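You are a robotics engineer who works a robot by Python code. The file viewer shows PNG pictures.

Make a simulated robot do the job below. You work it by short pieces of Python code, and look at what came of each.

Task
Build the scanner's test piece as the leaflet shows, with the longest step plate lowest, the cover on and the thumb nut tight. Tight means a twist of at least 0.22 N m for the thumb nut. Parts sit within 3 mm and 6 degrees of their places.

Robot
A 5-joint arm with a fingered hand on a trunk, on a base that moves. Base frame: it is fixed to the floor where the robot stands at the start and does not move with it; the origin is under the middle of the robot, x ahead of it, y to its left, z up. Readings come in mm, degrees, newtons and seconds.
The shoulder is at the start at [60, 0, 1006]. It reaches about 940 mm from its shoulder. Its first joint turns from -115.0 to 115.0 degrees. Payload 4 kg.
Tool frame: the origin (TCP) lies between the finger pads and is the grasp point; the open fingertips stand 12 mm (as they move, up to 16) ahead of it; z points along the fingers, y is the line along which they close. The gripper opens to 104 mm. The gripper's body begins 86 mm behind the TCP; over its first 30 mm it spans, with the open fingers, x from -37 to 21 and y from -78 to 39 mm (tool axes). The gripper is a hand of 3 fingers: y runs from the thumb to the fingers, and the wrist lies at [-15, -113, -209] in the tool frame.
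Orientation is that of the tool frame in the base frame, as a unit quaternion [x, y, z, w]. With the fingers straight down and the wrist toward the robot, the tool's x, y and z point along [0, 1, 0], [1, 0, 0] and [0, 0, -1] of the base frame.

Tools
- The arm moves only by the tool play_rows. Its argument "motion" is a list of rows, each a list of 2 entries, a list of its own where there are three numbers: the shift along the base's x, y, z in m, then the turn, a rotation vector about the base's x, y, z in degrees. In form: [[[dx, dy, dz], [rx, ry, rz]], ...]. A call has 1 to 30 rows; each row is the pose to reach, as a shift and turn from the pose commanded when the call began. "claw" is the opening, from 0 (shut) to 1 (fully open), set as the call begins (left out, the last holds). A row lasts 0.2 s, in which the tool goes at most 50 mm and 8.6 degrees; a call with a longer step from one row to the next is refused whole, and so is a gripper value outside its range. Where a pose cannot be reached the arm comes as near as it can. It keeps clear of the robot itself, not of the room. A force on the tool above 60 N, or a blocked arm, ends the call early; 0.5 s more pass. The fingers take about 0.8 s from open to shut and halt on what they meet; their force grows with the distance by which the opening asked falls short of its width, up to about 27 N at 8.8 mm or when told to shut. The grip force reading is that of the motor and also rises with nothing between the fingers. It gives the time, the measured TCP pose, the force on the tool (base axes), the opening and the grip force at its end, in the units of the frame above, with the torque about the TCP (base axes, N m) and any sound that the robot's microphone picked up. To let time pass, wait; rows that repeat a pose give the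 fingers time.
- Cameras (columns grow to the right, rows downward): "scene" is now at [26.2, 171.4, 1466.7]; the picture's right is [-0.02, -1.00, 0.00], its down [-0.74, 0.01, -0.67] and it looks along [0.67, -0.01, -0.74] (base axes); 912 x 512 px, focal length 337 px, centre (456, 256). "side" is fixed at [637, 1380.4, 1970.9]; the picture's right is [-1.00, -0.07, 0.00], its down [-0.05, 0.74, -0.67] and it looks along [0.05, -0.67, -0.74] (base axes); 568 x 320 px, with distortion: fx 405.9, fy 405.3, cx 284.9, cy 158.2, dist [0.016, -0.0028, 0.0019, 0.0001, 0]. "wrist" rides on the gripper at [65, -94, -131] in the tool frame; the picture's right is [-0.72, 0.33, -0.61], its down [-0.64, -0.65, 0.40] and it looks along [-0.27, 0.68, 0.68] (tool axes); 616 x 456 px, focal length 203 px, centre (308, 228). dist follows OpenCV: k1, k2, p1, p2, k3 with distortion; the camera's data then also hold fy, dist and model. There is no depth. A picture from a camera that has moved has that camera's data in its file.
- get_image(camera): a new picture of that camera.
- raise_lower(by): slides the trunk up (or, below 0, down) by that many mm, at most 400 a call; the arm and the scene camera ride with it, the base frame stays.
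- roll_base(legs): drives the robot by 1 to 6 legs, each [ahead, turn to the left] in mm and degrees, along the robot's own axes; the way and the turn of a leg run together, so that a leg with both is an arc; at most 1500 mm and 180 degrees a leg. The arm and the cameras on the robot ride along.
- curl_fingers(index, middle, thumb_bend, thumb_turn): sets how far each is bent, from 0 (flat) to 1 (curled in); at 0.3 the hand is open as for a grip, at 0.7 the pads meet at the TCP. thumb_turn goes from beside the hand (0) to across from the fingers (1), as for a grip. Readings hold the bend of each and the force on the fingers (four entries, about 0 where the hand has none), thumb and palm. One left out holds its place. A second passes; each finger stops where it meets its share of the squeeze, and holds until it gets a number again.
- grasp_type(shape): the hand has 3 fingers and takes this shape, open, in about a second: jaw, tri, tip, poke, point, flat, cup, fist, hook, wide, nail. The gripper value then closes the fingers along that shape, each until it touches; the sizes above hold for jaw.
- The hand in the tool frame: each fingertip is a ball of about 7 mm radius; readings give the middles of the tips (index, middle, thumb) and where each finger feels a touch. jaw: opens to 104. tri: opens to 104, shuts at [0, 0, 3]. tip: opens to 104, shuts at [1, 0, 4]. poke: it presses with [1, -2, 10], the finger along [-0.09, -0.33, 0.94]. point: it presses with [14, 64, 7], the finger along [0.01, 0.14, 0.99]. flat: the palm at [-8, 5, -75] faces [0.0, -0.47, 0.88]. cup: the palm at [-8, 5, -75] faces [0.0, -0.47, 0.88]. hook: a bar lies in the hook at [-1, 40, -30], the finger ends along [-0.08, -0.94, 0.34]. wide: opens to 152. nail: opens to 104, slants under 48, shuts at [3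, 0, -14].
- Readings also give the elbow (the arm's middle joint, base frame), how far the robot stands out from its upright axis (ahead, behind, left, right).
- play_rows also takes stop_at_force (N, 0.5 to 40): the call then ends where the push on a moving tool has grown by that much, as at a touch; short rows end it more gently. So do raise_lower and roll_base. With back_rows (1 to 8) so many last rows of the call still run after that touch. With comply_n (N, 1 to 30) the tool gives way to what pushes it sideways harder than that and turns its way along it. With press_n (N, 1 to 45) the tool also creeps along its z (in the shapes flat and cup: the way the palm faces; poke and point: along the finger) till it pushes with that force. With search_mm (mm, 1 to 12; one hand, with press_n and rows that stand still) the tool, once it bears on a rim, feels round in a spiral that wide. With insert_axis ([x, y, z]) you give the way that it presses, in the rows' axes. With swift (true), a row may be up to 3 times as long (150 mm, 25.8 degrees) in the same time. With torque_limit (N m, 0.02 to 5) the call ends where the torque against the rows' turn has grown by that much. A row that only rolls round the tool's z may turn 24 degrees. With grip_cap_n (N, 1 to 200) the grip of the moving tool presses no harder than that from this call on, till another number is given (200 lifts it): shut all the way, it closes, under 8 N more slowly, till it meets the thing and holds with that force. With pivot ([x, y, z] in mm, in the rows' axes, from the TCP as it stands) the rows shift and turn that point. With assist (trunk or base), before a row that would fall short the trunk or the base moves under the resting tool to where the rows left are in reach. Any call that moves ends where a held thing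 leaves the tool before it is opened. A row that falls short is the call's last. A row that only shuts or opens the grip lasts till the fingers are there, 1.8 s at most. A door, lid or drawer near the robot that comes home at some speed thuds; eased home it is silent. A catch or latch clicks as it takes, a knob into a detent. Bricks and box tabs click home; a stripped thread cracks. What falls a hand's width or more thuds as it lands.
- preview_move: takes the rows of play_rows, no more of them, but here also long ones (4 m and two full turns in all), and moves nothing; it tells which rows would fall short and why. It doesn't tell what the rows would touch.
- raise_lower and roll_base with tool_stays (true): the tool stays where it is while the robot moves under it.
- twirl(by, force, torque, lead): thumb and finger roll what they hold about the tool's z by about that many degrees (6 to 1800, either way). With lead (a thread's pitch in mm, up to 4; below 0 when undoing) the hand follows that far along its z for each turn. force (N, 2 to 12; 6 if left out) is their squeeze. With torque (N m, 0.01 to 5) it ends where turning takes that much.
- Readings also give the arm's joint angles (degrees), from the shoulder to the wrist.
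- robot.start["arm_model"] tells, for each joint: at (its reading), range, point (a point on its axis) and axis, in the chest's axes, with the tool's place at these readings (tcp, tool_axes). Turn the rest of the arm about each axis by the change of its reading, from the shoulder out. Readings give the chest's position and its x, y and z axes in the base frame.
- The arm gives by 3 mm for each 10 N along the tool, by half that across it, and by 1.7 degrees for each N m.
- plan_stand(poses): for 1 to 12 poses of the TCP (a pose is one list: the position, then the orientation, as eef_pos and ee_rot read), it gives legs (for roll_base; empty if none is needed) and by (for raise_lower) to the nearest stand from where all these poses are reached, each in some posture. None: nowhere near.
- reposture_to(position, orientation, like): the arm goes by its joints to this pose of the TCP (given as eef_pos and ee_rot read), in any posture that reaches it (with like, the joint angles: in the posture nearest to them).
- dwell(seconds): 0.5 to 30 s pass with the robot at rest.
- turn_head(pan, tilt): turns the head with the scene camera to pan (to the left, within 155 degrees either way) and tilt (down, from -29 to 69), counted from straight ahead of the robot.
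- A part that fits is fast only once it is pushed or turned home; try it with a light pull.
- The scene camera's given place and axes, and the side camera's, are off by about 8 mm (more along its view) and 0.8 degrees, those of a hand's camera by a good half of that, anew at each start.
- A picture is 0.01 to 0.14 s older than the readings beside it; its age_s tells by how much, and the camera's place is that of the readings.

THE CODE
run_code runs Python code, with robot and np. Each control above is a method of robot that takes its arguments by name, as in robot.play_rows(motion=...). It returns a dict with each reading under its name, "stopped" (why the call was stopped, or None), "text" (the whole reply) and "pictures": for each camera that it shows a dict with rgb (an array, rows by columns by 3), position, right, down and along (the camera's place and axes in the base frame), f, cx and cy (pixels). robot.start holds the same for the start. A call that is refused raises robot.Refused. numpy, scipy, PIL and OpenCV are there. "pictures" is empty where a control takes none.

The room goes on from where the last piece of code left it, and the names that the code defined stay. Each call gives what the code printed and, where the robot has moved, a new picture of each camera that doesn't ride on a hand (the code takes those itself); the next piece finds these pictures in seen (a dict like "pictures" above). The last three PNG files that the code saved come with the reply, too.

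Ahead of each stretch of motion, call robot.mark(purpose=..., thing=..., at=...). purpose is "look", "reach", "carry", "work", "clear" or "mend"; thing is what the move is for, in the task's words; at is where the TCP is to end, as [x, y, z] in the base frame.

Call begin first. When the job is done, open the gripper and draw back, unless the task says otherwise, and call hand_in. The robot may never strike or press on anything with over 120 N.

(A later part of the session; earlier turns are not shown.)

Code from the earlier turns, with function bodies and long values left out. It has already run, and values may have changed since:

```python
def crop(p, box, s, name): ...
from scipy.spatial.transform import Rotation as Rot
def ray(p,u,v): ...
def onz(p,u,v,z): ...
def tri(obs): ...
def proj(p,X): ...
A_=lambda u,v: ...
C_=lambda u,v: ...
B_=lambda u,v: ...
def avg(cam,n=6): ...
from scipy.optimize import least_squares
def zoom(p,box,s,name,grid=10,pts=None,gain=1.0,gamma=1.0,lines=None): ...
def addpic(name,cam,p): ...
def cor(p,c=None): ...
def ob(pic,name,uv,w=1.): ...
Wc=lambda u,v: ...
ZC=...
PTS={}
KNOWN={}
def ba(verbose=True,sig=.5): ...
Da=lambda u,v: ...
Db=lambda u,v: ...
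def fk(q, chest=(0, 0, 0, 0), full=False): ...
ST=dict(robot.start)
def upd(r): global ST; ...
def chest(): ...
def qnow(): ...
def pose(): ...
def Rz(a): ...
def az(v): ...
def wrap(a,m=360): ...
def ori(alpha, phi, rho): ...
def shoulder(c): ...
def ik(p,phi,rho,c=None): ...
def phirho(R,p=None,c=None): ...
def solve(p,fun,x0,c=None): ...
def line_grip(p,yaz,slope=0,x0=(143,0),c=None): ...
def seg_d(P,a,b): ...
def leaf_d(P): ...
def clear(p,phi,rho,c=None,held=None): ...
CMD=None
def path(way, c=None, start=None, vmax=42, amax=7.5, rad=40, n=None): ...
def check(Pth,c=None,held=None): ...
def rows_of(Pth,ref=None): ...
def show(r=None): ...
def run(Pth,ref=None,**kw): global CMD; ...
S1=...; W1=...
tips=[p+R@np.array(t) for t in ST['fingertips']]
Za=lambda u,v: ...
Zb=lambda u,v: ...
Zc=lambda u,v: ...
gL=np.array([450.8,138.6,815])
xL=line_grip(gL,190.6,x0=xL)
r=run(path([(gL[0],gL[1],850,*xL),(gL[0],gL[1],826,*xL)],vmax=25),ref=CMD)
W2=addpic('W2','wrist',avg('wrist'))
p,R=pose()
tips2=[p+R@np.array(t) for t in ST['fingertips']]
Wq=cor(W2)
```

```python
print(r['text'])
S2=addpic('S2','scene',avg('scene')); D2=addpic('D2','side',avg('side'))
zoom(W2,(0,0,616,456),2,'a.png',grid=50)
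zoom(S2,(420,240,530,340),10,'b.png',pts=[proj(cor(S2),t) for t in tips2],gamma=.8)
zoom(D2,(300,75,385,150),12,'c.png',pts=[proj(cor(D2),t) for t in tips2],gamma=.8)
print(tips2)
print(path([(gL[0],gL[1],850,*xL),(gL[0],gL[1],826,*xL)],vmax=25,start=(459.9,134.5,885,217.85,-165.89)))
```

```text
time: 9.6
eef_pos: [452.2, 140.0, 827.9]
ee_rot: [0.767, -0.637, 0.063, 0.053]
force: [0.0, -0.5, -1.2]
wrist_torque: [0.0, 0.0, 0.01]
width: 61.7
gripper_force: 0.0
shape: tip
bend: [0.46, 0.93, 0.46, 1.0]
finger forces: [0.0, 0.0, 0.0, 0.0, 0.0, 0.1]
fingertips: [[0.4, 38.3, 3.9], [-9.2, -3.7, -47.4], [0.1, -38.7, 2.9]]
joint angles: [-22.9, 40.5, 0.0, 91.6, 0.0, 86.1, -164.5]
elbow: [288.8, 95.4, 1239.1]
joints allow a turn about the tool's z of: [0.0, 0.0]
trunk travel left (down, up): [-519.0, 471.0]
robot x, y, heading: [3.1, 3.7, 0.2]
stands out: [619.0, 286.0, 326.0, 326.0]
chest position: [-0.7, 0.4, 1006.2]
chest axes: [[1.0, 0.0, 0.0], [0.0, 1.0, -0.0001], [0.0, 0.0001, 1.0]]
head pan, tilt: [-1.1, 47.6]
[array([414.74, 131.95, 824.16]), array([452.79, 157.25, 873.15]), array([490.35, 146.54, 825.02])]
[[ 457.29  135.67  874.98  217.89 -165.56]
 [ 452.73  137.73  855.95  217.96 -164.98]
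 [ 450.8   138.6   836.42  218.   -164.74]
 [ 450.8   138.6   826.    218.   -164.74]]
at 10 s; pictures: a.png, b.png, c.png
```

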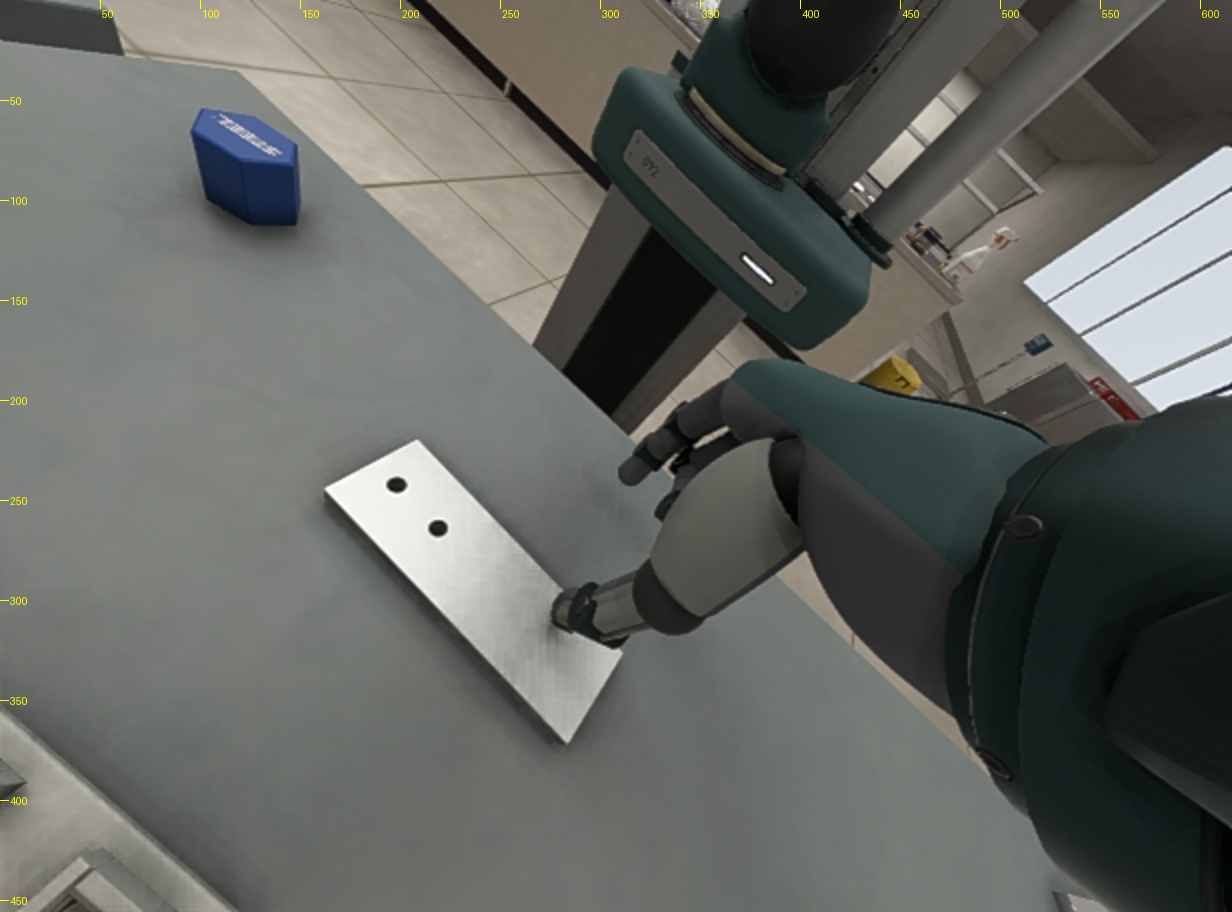

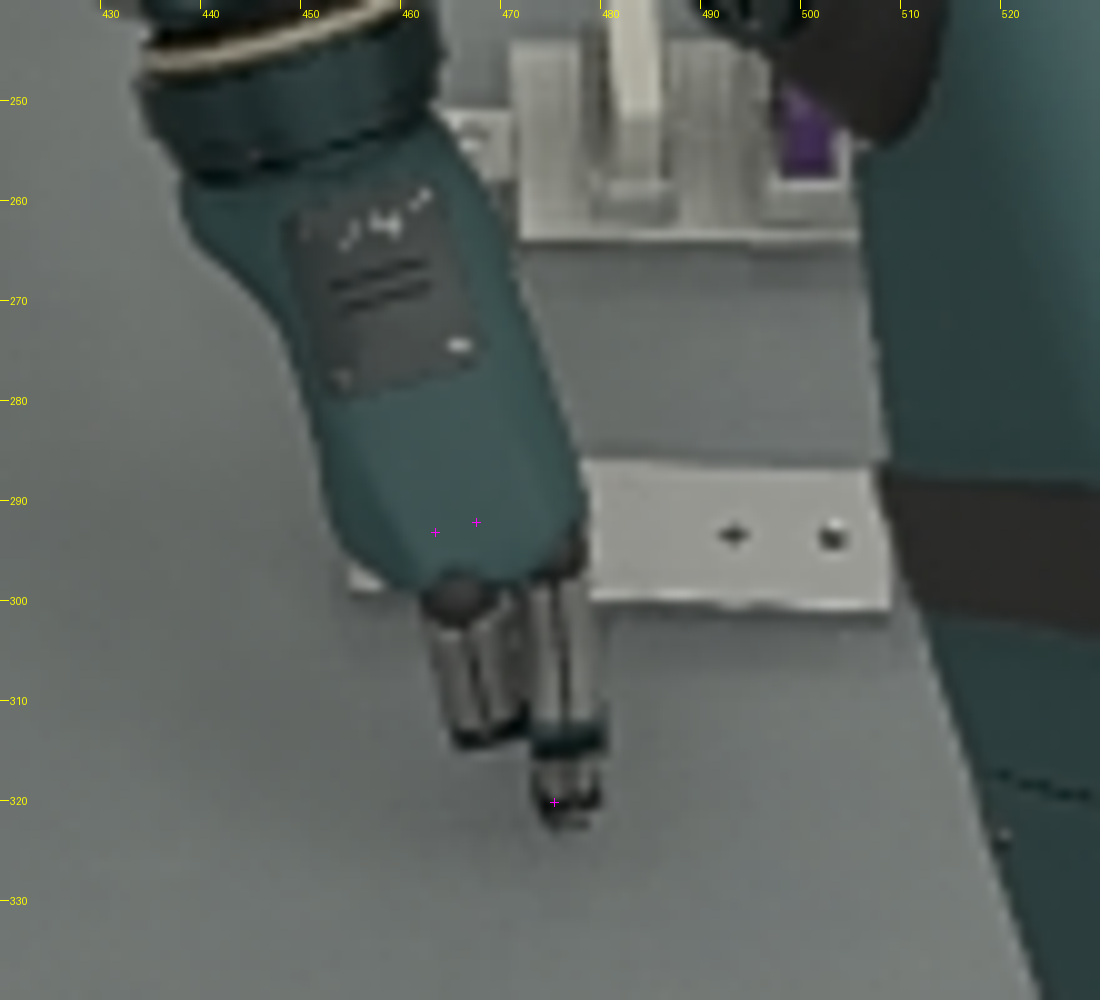

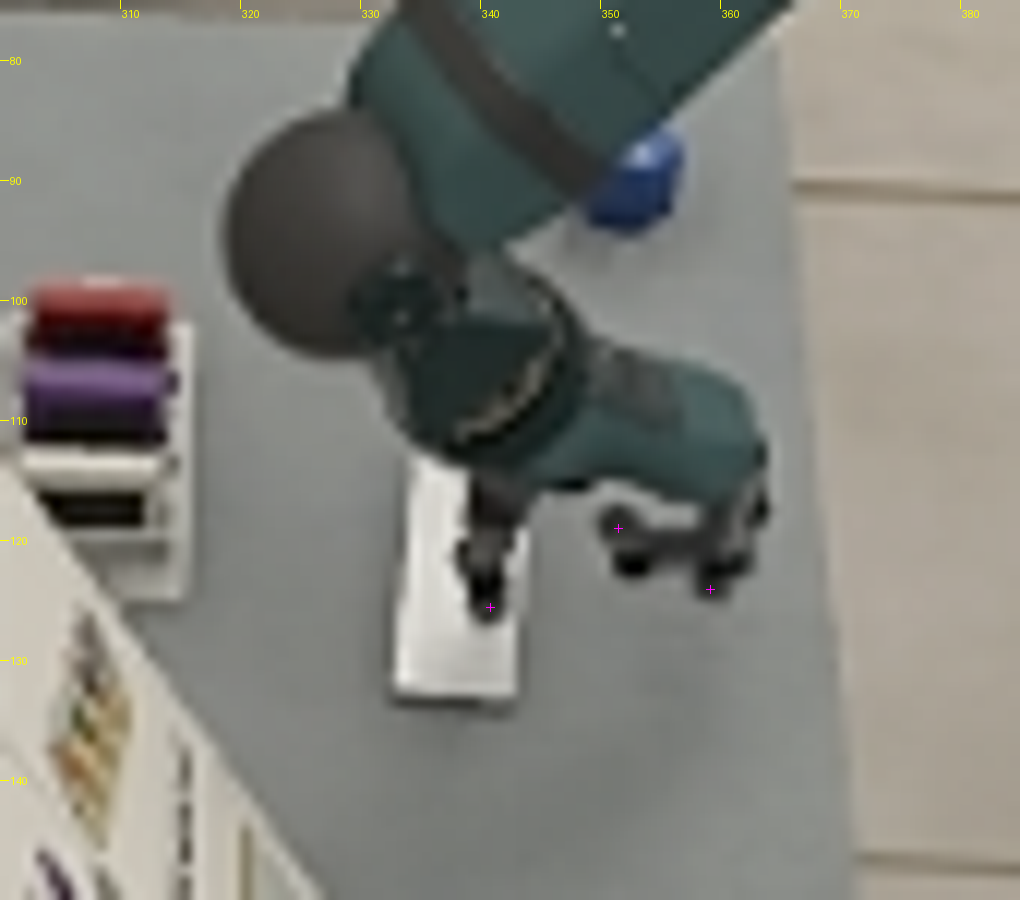

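```python
from scipy.ndimage import map_coordinates, gaussian_filter
def gray(p): return p['rgb'].astype(float).mean(2)
def blob(p,uv,r=6,dark=True):
    g=gray(p); u,v=uv
    for _ in range(3):
        x0,y0=int(u-r-2),int(v-r-2); w=g[y0:y0+2*r+5,x0:x0+2*r+5]; Y,X=np.mgrid[:w.shape[0],:w.shape[1]]; X=X+x0+.5; Y=Y+y0+.5
        d=np.hypot(X-u,Y-v); bg=np.median(w[(d>r-1)&(d<r+1)]); a=(bg-w) if dark else (w-bg); pk=np.percentile(a[d<r*.5],70)
        a=np.clip((a/pk-.2)/.6,0,1)*(d<r); u,v=(a*X).sum()/a.sum(),(a*Y).sum()/a.sum()
    return np.array([u,v]),a.sum()
def edge(p,a,b,w=3,lo=.12,hi=.88,sign=0,img=None):
    g=gray(p) if img is None else img; a=np.array(a,float); b=np.array(b,float); t=(b-a)/np.linalg.norm(b-a); n=np.array([-t[1],t[0]]); s=np.arange(-w,w+.01,.1); out=[]
    for k in np.linspace(lo,hi,max(8,int(np.linalg.norm(b-a)*(hi-lo)))):
        c=a+(b-a)*k; Q=c+s[:,None]*n-.5; v=map_coordinates(g,[Q[:,1],Q[:,0]],order=3,prefilter=True) if False else map_coordinates(g,[Q[:,1],Q[:,0]],order=1)
        d=np.gradient(gaussian_filter(v,4)); d=np.abs(d) if sign==0 else d*sign; i=np.argmax(d); m=d>.6*d[i]; m&=np.abs(s-s[i])<1.5
        out.append(c+n*np.sum(s[m]*d[m])/np.sum(d[m]))
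    out=np.array(out)
    for _ in range(3):
        m=out.mean(0); dv=np.linalg.svd(out-m)[2][0]; e=(out-m)@[-dv[1],dv[0]]; out=out[np.abs(e)<max(.25,2*e.std())]
    return m,dv*np.sign(dv@t),out
def isect(l1,l2):
    t=np.linalg.solve(np.array([l1[1],-l2[1]]).T,l2[0]-l1[0]); return l1[0]+l1[1]*t[0]
def quad(p,cs,spans=None,w=3):
    ls=[edge(p,cs[i],cs[(i+1)%4],w,*(spans[i] if spans and spans[i] else (.12,.88))) for i in range(4)]
    return np.array([isect(ls[i-1],ls[i]) for i in range(4)])
cs=quad(W2,np.array([(567,744),(324,488),(417,439),(623,652)])/2,spans=[None,None,(.08,.62),None])
h1=blob(W2,(198.5,242.5),8); h2=blob(W2,(219,264),8); print(cs,h1,h2)
for n,uv in zip(('Mc1','Mc2','Mc3','Mc4','Mh1','Mh2'),list(cs)+[h1[0],h2[0]]): ob('W2',n,uv); ZC[n]=('PT',0,.3)
Zb=lambda u,v:(420+u/10,240+v/10); Zc=lambda u,v:(300+u/12,75+v/12)
ob('S2','Mh1',Zb(832,538)); ob('S2','Mh2',Zb(734,534)); ob('S2','Mc3',Zb(890,608),.7);ob('S2','Mc4',Zb(348,590),.5)
ob('D2','Mc1',Zc(391,697),.7); ob('D2','Mc4',Zc(516,697),.7)
for n,i in(('tip2',0),('th2',2)): KNOWN[n]=(tips2[i],np.array([.5,.5,.5])); PTS[n]=tips2[i]
ob('W2','tip2',(210+787/7.5,190+352/7.5)); ob('S2','tip2',Zb(568,800),.5); ob('D2','tip2',Zc(712,581),.5); ob('D2','th2',Zc(486,603),.5)
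ob('W2','table FR',(240/2,71/2),.7); ob('W2','blue top',(248/2,135/2),.7)
ba(False)
C=np.array([PTS[n] for n in('Mc1','Mc2','Mc3','Mc4')]); print(C,C.mean(0),np.linalg.norm(C-np.roll(C,1,0),axis=1),az(C[0]+C[3]-C[1]-C[2]),PTS['Mh1'],PTS['Mh2'])
zoom(W2,(155,210,320,380),7,'a.png',pts=list(cs)+[h1[0],h2[0]],gamma=.8)
```

```text
[[283.84 372.16]
 [161.73 244.37]
 [208.72 219.56]
 [311.67 326.57]] (array([198.4 , 242.51]), np.float64(59.769564745468365)) (array([219.12, 264.2 ]), np.float64(61.29654782116582))
rms 0.2115680942173166 {'scene': array([-1.15,  0.49, -8.62, -0.28, -0.77,  0.22]), 'side': array([ 2.6 ,  0.4 , -1.89,  0.42, -0.06,  0.43]), 'wrist': array([ -1.35,   0.44, -10.34,  -0.06,   0.24,  -0.03])} {'T': np.float64(803.7), 'PT': np.float64(810.1)}
[[521.64 174.14 810.06]
 [512.24  47.75 810.08]
 [472.96  50.7  810.1 ]
 [482.62 177.02 810.06]] [497.37 112.4  810.08] [ 39.12 126.74  39.39 126.7 ] 85.6880006489383 [493.59  62.07 810.1 ] [495.42  85.8  810.09]
at 10 s; pictures: a.png
```

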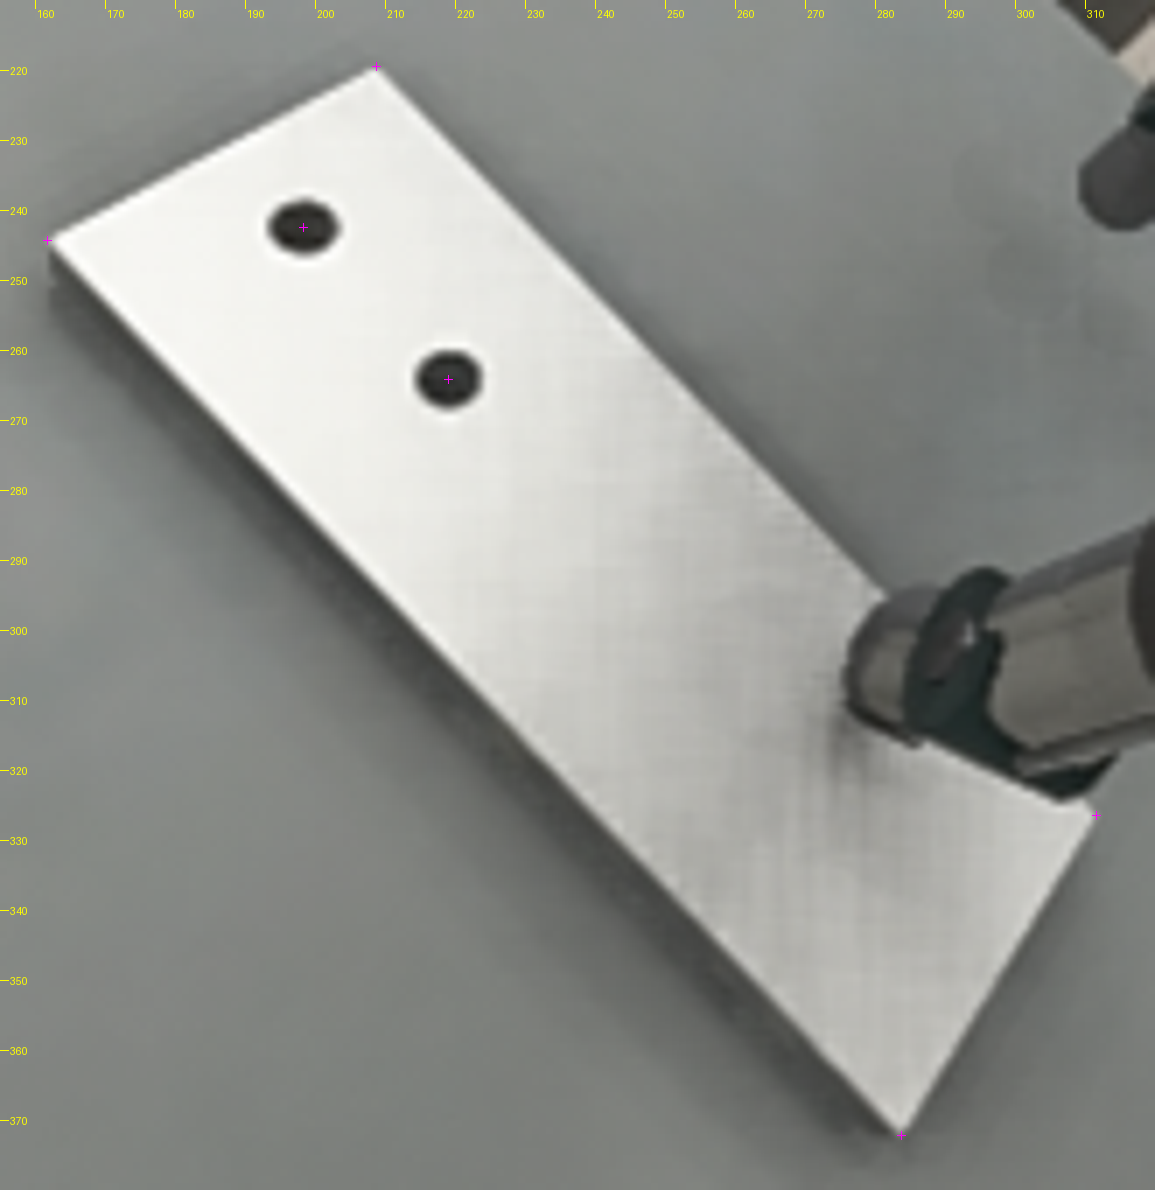

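```python
gL=np.array([497.3,112.4,815]); xL=line_grip(gL,175.7,x0=xL); print(xL,ik(gL,*xL)[2])
robot.mark(purpose='mend',thing='longest step plate',at=list(gL))
Pth=path([(470,129,838,*((xL+phirho(pose()[1]))/2)),(gL[0],gL[1],836,*xL),(gL[0],gL[1],825,*xL)],vmax=22,rad=10); check(Pth)
r=run(Pth,ref=CMD)
W3=addpic('W3','wrist',avg('wrist')); Wq=cor(W3)
zoom(W3,(200,180,370,350),7,'a.png',pts=[proj(Wq,PTS[n]) for n in('Mh1','Mh2','Mc1','Mc2','Mc3','Mc4')],gamma=.8)
```

```text
[ 220.63 -151.42] 18.16216819011614
rows 5 all reachable True least room (60, 'palm_tab') at [ 497.3   112.4   825.    220.63 -151.42] end q [ -18.16   48.82   77.94   93.87 -151.42]
t 11.1 p [499.6 114.8 825.9] yaz 175.5 slopes x 18.3 y 0.0 q [ -18.2   49.    77.5   94.2 -151.2] F [0.3, -0.6, 0.2] w 61.7 g 0.0 stop None 
  miss [2.3 2.4 0.9]
at 11 s; pictures: scene, side, a.png
```

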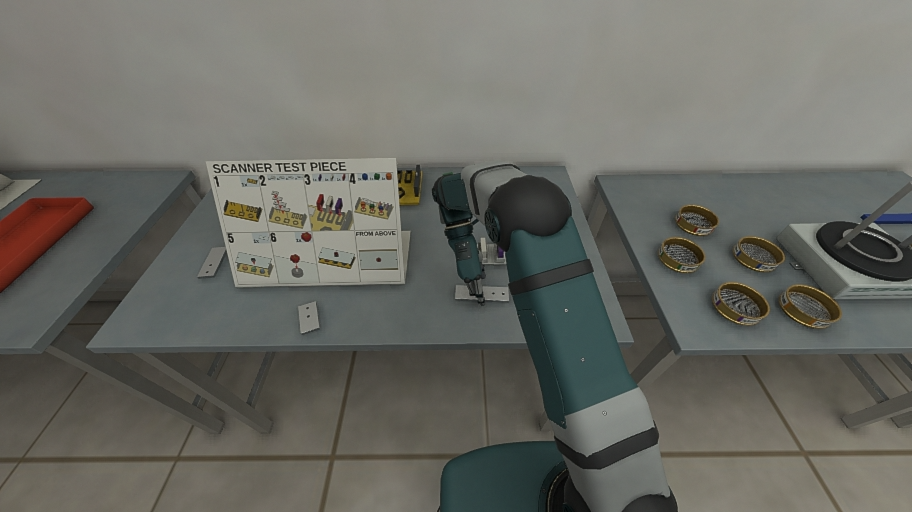

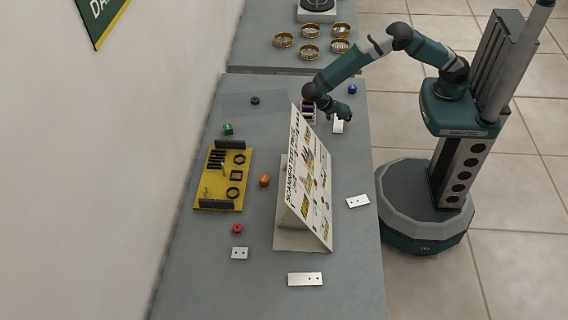

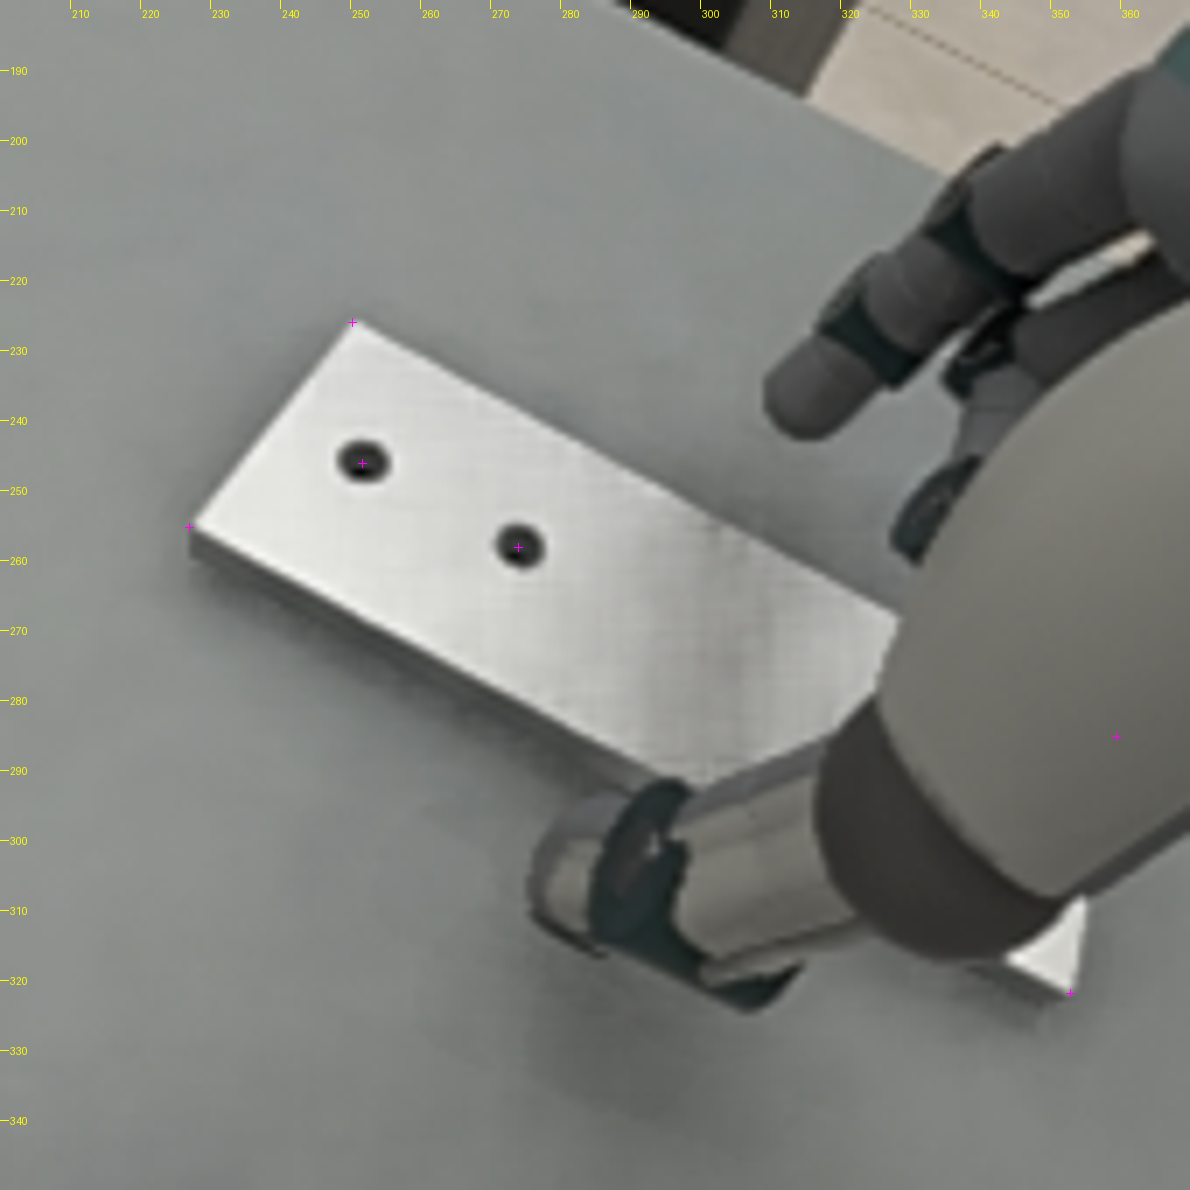

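```python
robot.mark(purpose='reach',thing='longest step plate',at=list(gL))
p,R=pose()
Pth=[(gL[0],gL[1],z,*xL) for z in (820,817,815,813,811,809,807)]
r=run(Pth,stop_at_force=2.5); print(r['text'])
p,R=pose(); print([p+R@np.array(t) for t in ST['fingertips']])
```

```text
t 12.8 p [494.7 111.5 812.3] yaz 175.6 slopes x 18.2 y 0.0 q [ -18.1   49.6   78.7   92.3 -151.3] F [0.2, 0.1, 1.4] w 62.0 g 0.0 stop stopped in row 6: the force on the tool changed by as much as was asked; the commanded pose now lies on the row's line, as far along as the tool got 
  miss [-2.6 -0.9  5.3]
time: 12.8
eef_pos: [494.7, 111.5, 812.3]
ee_rot: [-0.671, 0.725, -0.107, -0.116]
force: [0.2, 0.1, 1.4]
wrist_torque: [0.03, -0.05, 0.02]
width: 62.0
gripper_force: 0.0
shape: tip
bend: [0.46, 0.93, 0.46, 1.0]
finger forces: [0.0, 0.0, 0.1, 0.1, 1.1, 0.0]
fingertips: [[0.4, 38.3, 3.9], [-9.2, -3.7, -47.4], [0.1, -38.7, 2.9]]
touch: [-, -, [-5.4, -43.1, 10.4]]
joint angles: [-18.1, 49.6, 0.0, 78.7, 0.0, 92.3, -151.3]
elbow: [329.4, 90.4, 1198.1]
joints allow a turn about the tool's z of: [0.0, 0.0]
trunk travel left (down, up): [-519.0, 471.0]
robot x, y, heading: [3.1, 3.7, 0.2]
stands out: [678.0, 286.0, 326.0, 326.0]
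chest position: [-0.7, 0.4, 1006.2]
chest axes: [[1.0, 0.0, 0.0], [0.0, 1.0, -0.0001], [0.0, 0.0001, 1.0]]
head pan, tilt: [-1.1, 47.6]
stopped in row 6: the force on the tool changed by as much as was asked; the commanded pose now lies on the row's line, as far along as the tool got
[array([456.39, 112.87, 808.74]), array([500.23, 134.65, 854.47]), array([533.21, 107.51, 809.56])]
at 13 s; pictures: scene, side
```

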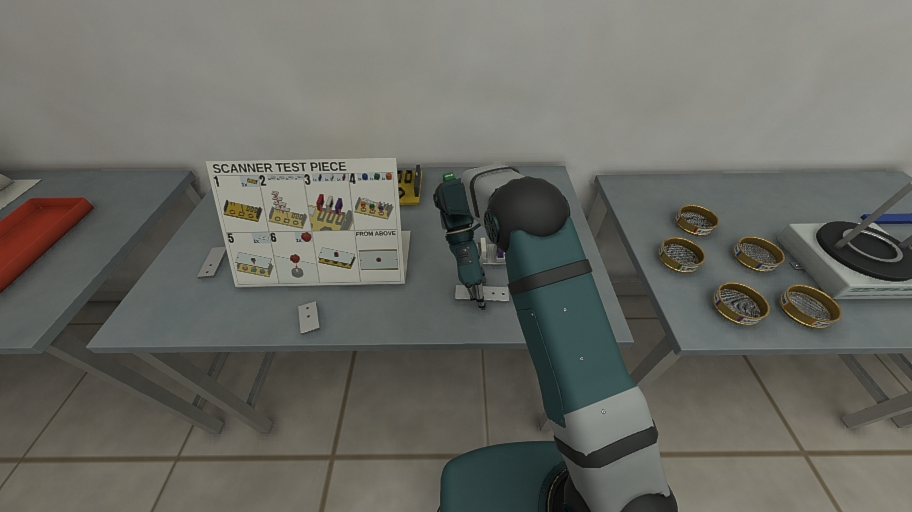

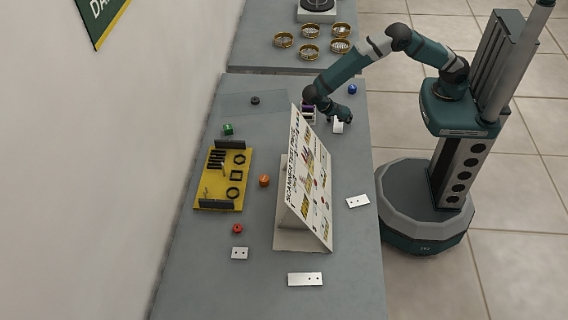

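```python
Z=[[0,0,0],[0,0,0]]
r=upd(robot.play_rows(motion=[[[0,0,.0003],[0,0,0]]],claw=0,grip_cap_n=14)); show(); print(r['text'])
W4=addpic('W4','wrist',avg('wrist'))
zoom(W4,(200,180,370,350),7,'a.png',gamma=.8)
```

```text
t 14.1 p [494.5 111.5 812.6] yaz 175.5 slopes x 18.2 y 0.2 q [ -18.1   49.6   78.7   92.3 -151.3] F [0.1, 0.1, 2.0] w 36.7 g 2.8 stop None 
time: 14.1
eef_pos: [494.5, 111.5, 812.6]
ee_rot: [-0.671, 0.725, -0.106, -0.117]
force: [0.1, 0.1, 2.0]
wrist_torque: [0.02, -0.01, -0.02]
width: 36.7
gripper_force: 2.8
shape: tip
bend: [0.57, 0.93, 0.54, 1.0]
finger forces: [2.4, 0.1, 0.0, 0.1, 1.5, 0.0]
fingertips: [[0.8, 23.2, 3.8], [-9.2, -3.7, -47.4], [-0.3, -28.8, 2.9]]
touch: [[-2.0, 21.1, 8.1], -, [-1.9, -26.1, 7.4]]
joint angles: [-18.1, 49.6, 0.0, 78.7, 0.0, 92.3, -151.3]
elbow: [329.4, 90.4, 1198.1]
joints allow a turn about the tool's z of: [0.0, 0.0]
trunk travel left (down, up): [-519.0, 471.0]
robot x, y, heading: [3.1, 3.7, 0.2]
stands out: [678.0, 286.0, 326.0, 326.0]
chest position: [-0.8, 0.4, 1006.2]
chest axes: [[1.0, 0.0, 0.0001], [0.0, 1.0, -0.0001], [-0.0001, 0.0001, 1.0]]
head pan, tilt: [-1.1, 47.6]
at 14 s; pictures: scene, side, a.png
```

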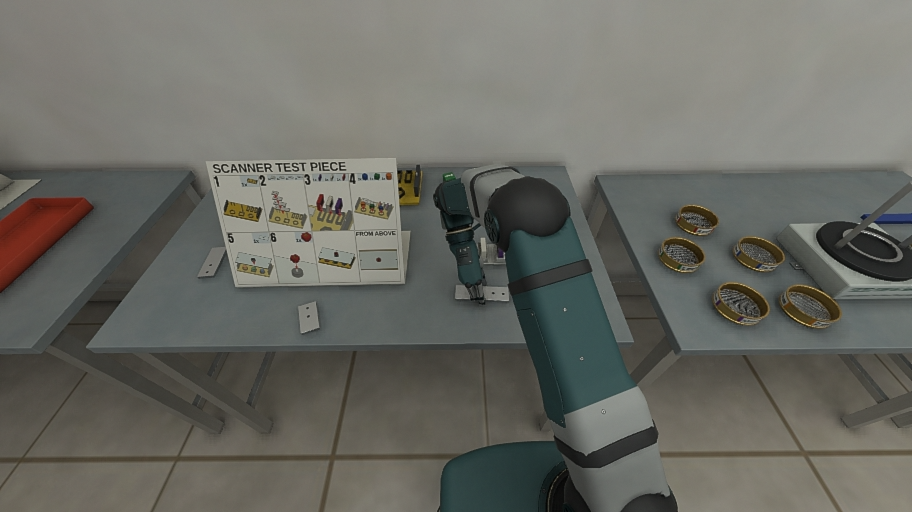

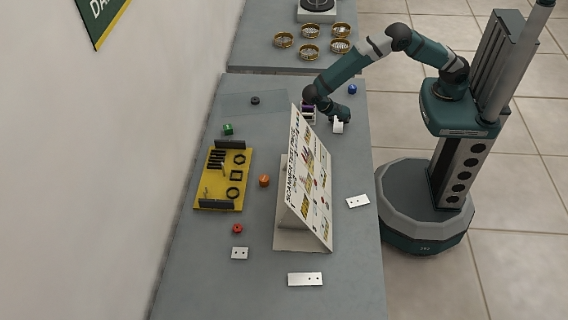

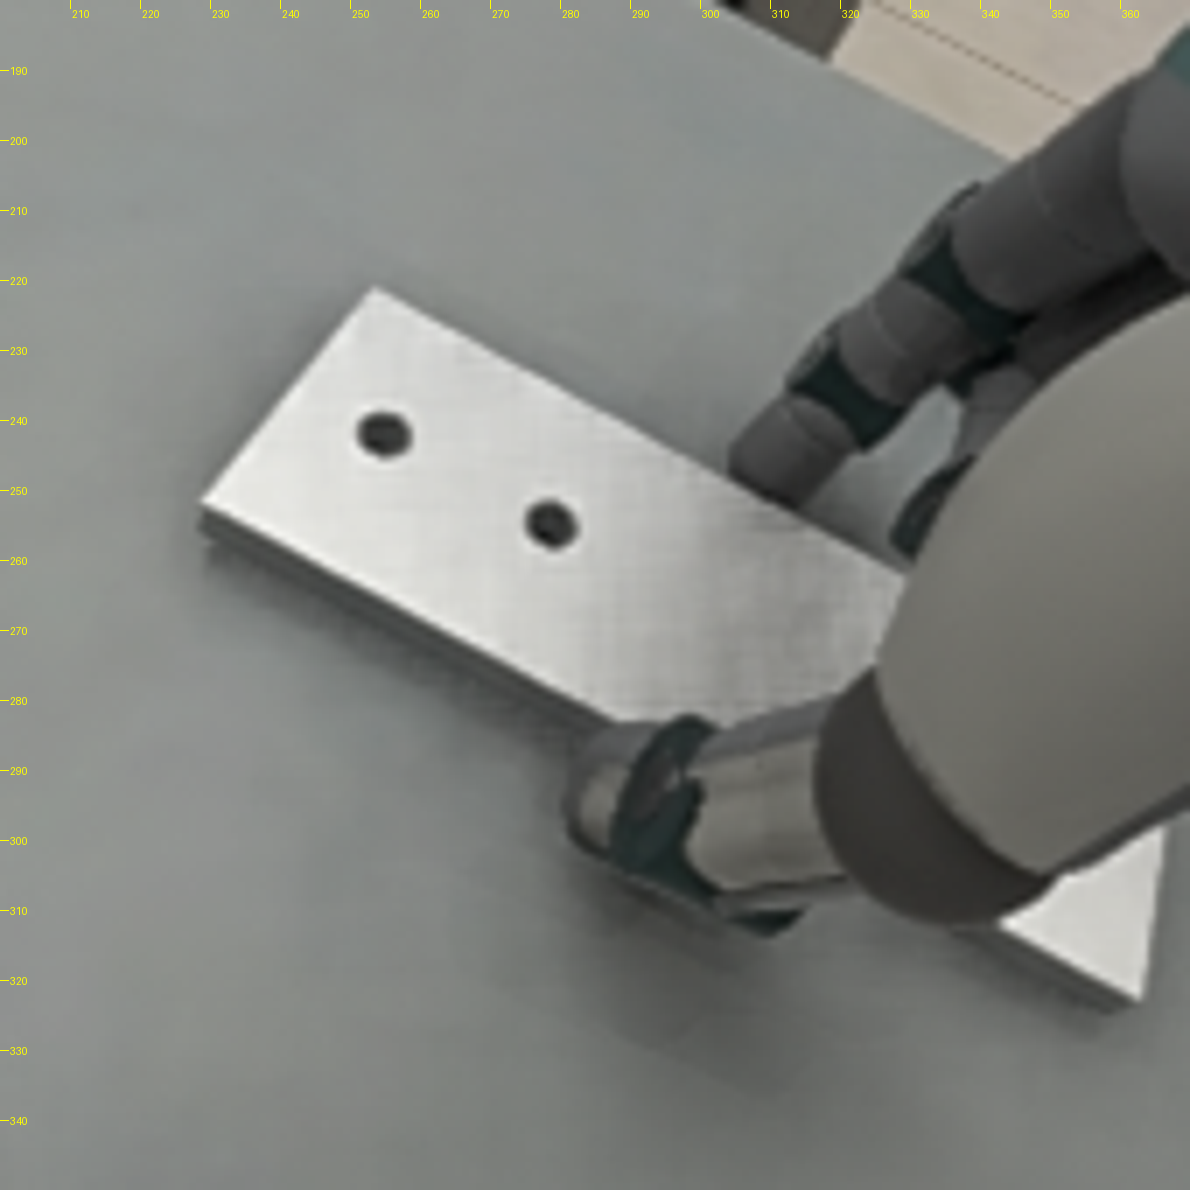

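```python
robot.mark(purpose='carry',thing='longest step plate',at=[978,483,822])
p,R=pose(); x=phirho(R)
r=run([(p[0],p[1],p[2]+dz,*x) for dz in (0,0,3,9,16,22)]); print(r['text'])
W5=addpic('W5','wrist',avg('wrist'))
zoom(W5,(200,180,370,350),7,'a.png',gamma=.8)
```

```text
t 15.8 p [495.3 111.9 834. ] yaz 175.5 slopes x 18.3 y 0.0 q [ -18.1   47.5   78.7   94.5 -151.3] F [0.7, 0.3, -1.2] w 27.0 g 13.3 stop None 
  miss [ 0.8  0.4 -0.6]
time: 15.8
eef_pos: [495.3, 111.9, 834.0]
ee_rot: [-0.67, 0.725, -0.108, -0.117]
force: [0.7, 0.3, -1.2]
wrist_torque: [0.0, -0.02, -0.02]
width: 27.0
gripper_force: 13.3
shape: tip
bend: [0.64, 1.0, 0.58, 1.0]
finger forces: [5.6, 0.0, 0.0, 0.0, 5.6, 0.1]
fingertips: [[1.7, 15.4, 2.8], [-8.5, -1.5, -57.8], [-0.7, -22.4, 2.2]]
touch: [[-3.5, 15.9, 10.5], -, [-4.8, -23.6, 10.6]]
joint angles: [-18.1, 47.5, 0.0, 78.7, 0.0, 94.5, -151.3]
elbow: [319.4, 89.9, 1209.6]
joints allow a turn about the tool's z of: [0.0, 0.0]
trunk travel left (down, up): [-519.0, 471.0]
robot x, y, heading: [3.1, 3.7, 0.2]
stands out: [678.0, 286.0, 326.0, 326.0]
chest position: [-0.6, 0.5, 1006.2]
chest axes: [[1.0, 0.0, -0.0002], [0.0, 1.0, -0.0002], [0.0002, 0.0002, 1.0]]
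head pan, tilt: [-1.1, 47.6]
at 16 s; pictures: scene, side, a.png
```

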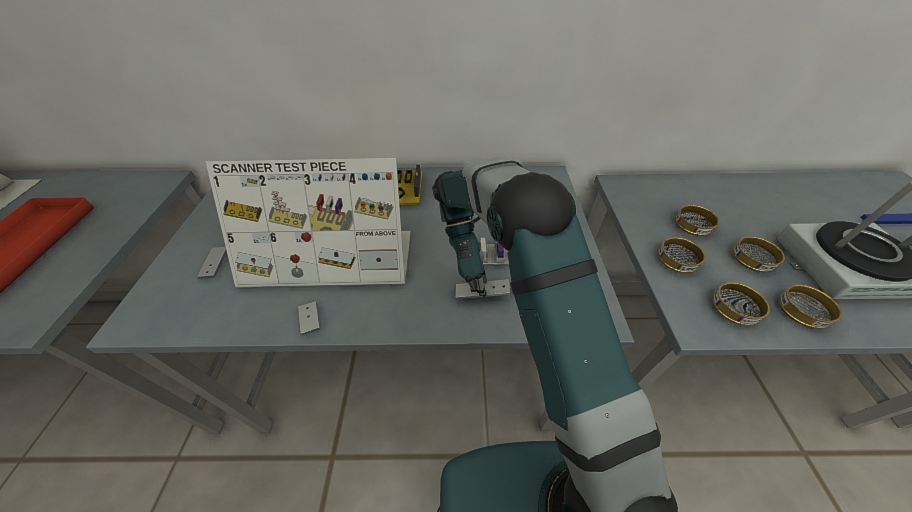

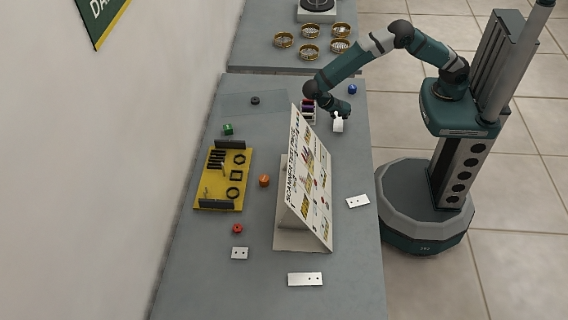

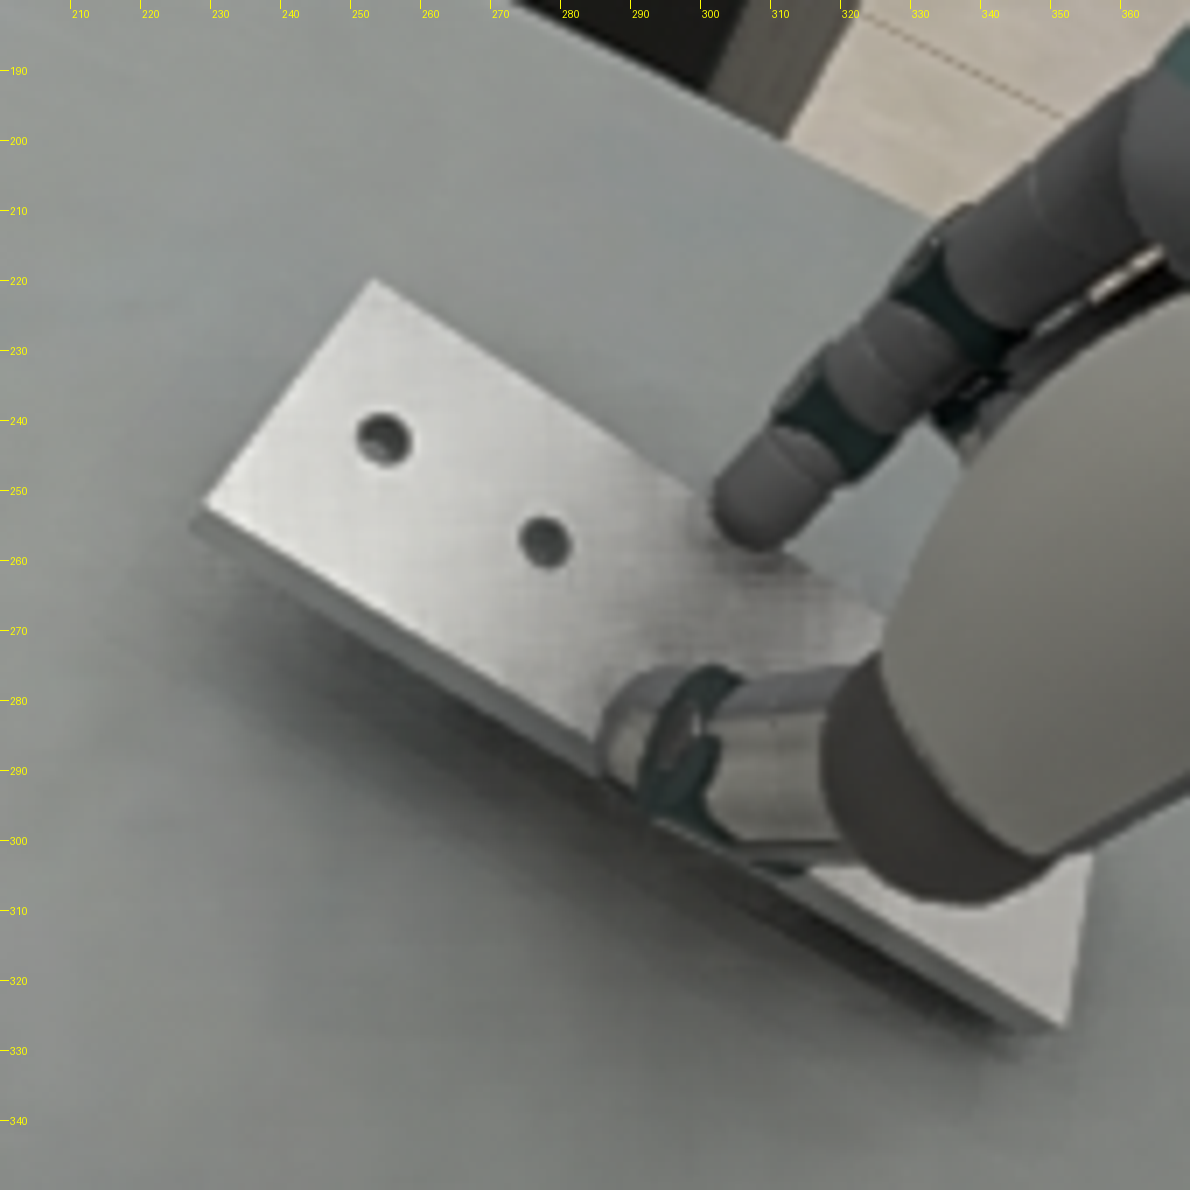

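```python
def pv_(p): 
    p['tool']=pose(); return p
W5['tool']=pose()
# add W3, W4 views of the resting plate and the touched table height
Z7=lambda u,v:np.array((200+u/7,180+v/7))
for nm,Wp,h,cc in (('W3',W3,[(362,462),(520,546)],[(1072,995),(190,525),(352,318),(1116,736)]),):
    for n,uv in zip(('Mh1','Mh2'),h): ob(nm,n,blob(Wp,Z7(*uv),7)[0],2)
    c=quad(Wp,[Z7(*u) for u in cc],spans=[(.5,.95),None,(.05,.6),(.66,.93)])
    ob(nm,'Mc2',c[1],2); ob(nm,'Mc3',c[2],2); ob(nm,'Mc1',Z7(1072,995))
PRI={'PT':('T',5,1.),'T':(None,800.6,.3)}
ba(False)
C=np.array([PTS[n] for n in('Mc1','Mc2','Mc3','Mc4')]); print(C,np.linalg.norm(C-np.roll(C,1,0),axis=1),np.linalg.norm(PTS['Mh1']-PTS['Mh2']))
for th in (4,5,6): print(th,(proj(cor(W4),PTS['Mc1']-[0,0,th])-[200,180])*7,(proj(cor(W3),PTS['Mc2']-[0,0,th])-[200,180])*7)
def pnp(p,model,uv,R0,t0,prior=None):
    q=cor(p)
    def f(x):
        R=Rot.from_rotvec(np.radians(x[3:])).as_matrix()@R0
        r=[proj(q,x[:3]+R@np.array(m,float))-u for m,u in zip(model,uv)]
        if prior is not None: r.append(prior(x[:3],R))
        return np.concatenate(r)
    s=least_squares(f,np.r_[t0,0,0,0]); return s.x[:3],Rot.from_rotvec(np.radians(s.x[3:])).as_matrix()@R0,s.fun
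def rpy(R): return np.array([az(R[:,0]),np.degrees(np.arcsin(R[2,0])),np.degrees(np.arcsin(R[2,1]))])
PL=np.linalg.norm(C[0]-C[1]); PW=np.linalg.norm(C[1]-C[2]); cen=C.mean(0); ex=(C[1]+C[2]-C[0]-C[3]); ex/=np.linalg.norm(ex)
hx=[(PTS[n]-cen)@ex for n in('Mh1','Mh2')]; print(PL,PW,hx)
modelL=[(hx[0],0,0),(hx[1],0,0),(-PL/2,PW/2,0),(PL/2,PW/2,0),(PL/2,-PW/2,0)]
for Wp,h,cc in ((W4,[(384,434),(551,524)],[(1143,1001),(199,501),(375,285),(1180,720)]),(W5,[(384,439),(546,542)],[(1067,1027),(203,502),(375,277),(1105,750)])):
    c=quad(Wp,[Z7(*u) for u in cc],spans=[(.62,.95),None,(.05,.38),(.6,.93)]); uv=[blob(Wp,Z7(*u),7)[0] for u in h]+[Z7(*cc[0]),c[1],c[2]]
    t,R,e=pnp(Wp,modelL,uv,Rz(az(ex)),cen); print(t,rpy(R),e)
```

```text
rms 0.21173796130149275 {'scene': array([-1.57, -0.1 , -9.06, -0.43, -0.76,  0.19]), 'side': array([ 2.64,  0.96, -2.55,  0.38, -0.04,  0.33]), 'wrist': array([-1.55,  0.56, -9.34, -0.14,  0.21, -0.19])} {'T': np.float64(800.7), 'PT': np.float64(808.3)}
[[520.93 174.87 808.26]
 [511.68  47.75 808.29]
 [472.2   50.68 808.31]
 [481.64 177.67 808.28]] [ 39.39 127.46  39.59 127.34] 23.945787774114695
4 [1108.65 1006.39] [187.54 542.97]
5 [1104.22 1008.32] [187.01 546.69]
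6 [1099.83 1010.23] [186.48 550.39]
127.46125623504082 39.58878617815095 [np.float64(50.77546330892606), np.float64(26.82974896502753)]
[495.72 115.31 807.46] [-94.2   -0.16   0.11] [ 0.02  0.03  0.03 -0.06 -0.01  0.01 -0.02  0.   -0.02  0.02]
[498.27 114.07 823.63] [-92.47  10.03  -0.43] [ 0.03  0.14  0.07 -0.14 -0.02  0.02 -0.04 -0.03 -0.04  0.  ]
at 16 s; pictures: none, as the robot has not moved
```

```python
p,R=pose()
x=solve(p,lambda R:[R[2,1],R[2,0]-np.sin(np.radians(8.3))],xL); print(x,az(ik(p,*x)[1][:,1]))
robot.mark(purpose='mend',thing='longest step plate',at=[p[0],p[1],818])
r=run(path([(p[0],p[1],826,*x)],amax=5))
r=run([(p[0],p[1],z,*x) for z in (822,820,818,816,814)],stop_at_force=2.5); print(r['text'])
W6=addpic('W6','wrist',pv_(avg('wrist')))
zoom(W6,(200,180,370,350),7,'a.png',gamma=.8)
```

```text
[ 217.79 -166.38] -173.5818776518941
t 17.2 p [498.  111.1 826.7] yaz -173.3 slopes x 7.9 y -0.3 q [ -17.2   44.7   83.3   89.5 -166.9] F [0.4, -0.3, -0.8] w 26.2 g 13.9 stop None 
  miss [ 2.7 -0.8  0.7]
t 18.8 p [492.4 112.  816.1] yaz -173.4 slopes x 8.4 y 0.2 q [ -17.5   45.6   83.4   89.  -166.4] F [0.0, 0.0, 0.6] w 26.2 g 13.8 stop stopped in row 5: the force on the tool changed by as much as was asked; the commanded pose now lies on the row's line, as far along as the tool got 
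  miss [-2.9  0.1  2.1]
time: 18.8
eef_pos: [492.4, 112.0, 816.1]
ee_rot: [0.745, -0.663, 0.053, 0.05]
force: [0.0, 0.0, 0.6]
wrist_torque: [0.01, -0.03, 0.0]
width: 26.2
gripper_force: 13.8
shape: tip
bend: [0.63, 1.0, 0.58, 1.0]
finger forces: [9.3, 0.1, 0.0, 0.1, 9.2, 0.1]
fingertips: [[1.2, 15.8, 4.4], [-8.5, -1.5, -57.8], [-0.3, -20.7, 2.3]]
touch: [[-3.5, 17.4, 11.1], -, [-6.0, -23.1, 10.5]]
joint angles: [-17.5, 45.6, 0.0, 83.4, 0.0, 89.0, -166.4]
elbow: [317.9, 80.5, 1218.1]
joints allow a turn about the tool's z of: [0.0, 0.0]
trunk travel left (down, up): [-519.0, 471.0]
robot x, y, heading: [3.1, 3.7, 0.2]
stands out: [664.0, 286.0, 326.0, 326.0]
chest position: [-0.7, 0.4, 1006.2]
chest axes: [[1.0, 0.0, 0.0], [0.0, 1.0, -0.0001], [0.0, 0.0001, 1.0]]
head pan, tilt: [-1.1, 47.6]
stopped in row 5: the force on the tool changed by as much as was asked; the commanded pose now lies on the row's line, as far along as the tool got
at 19 s; pictures: scene, side, a.png
```

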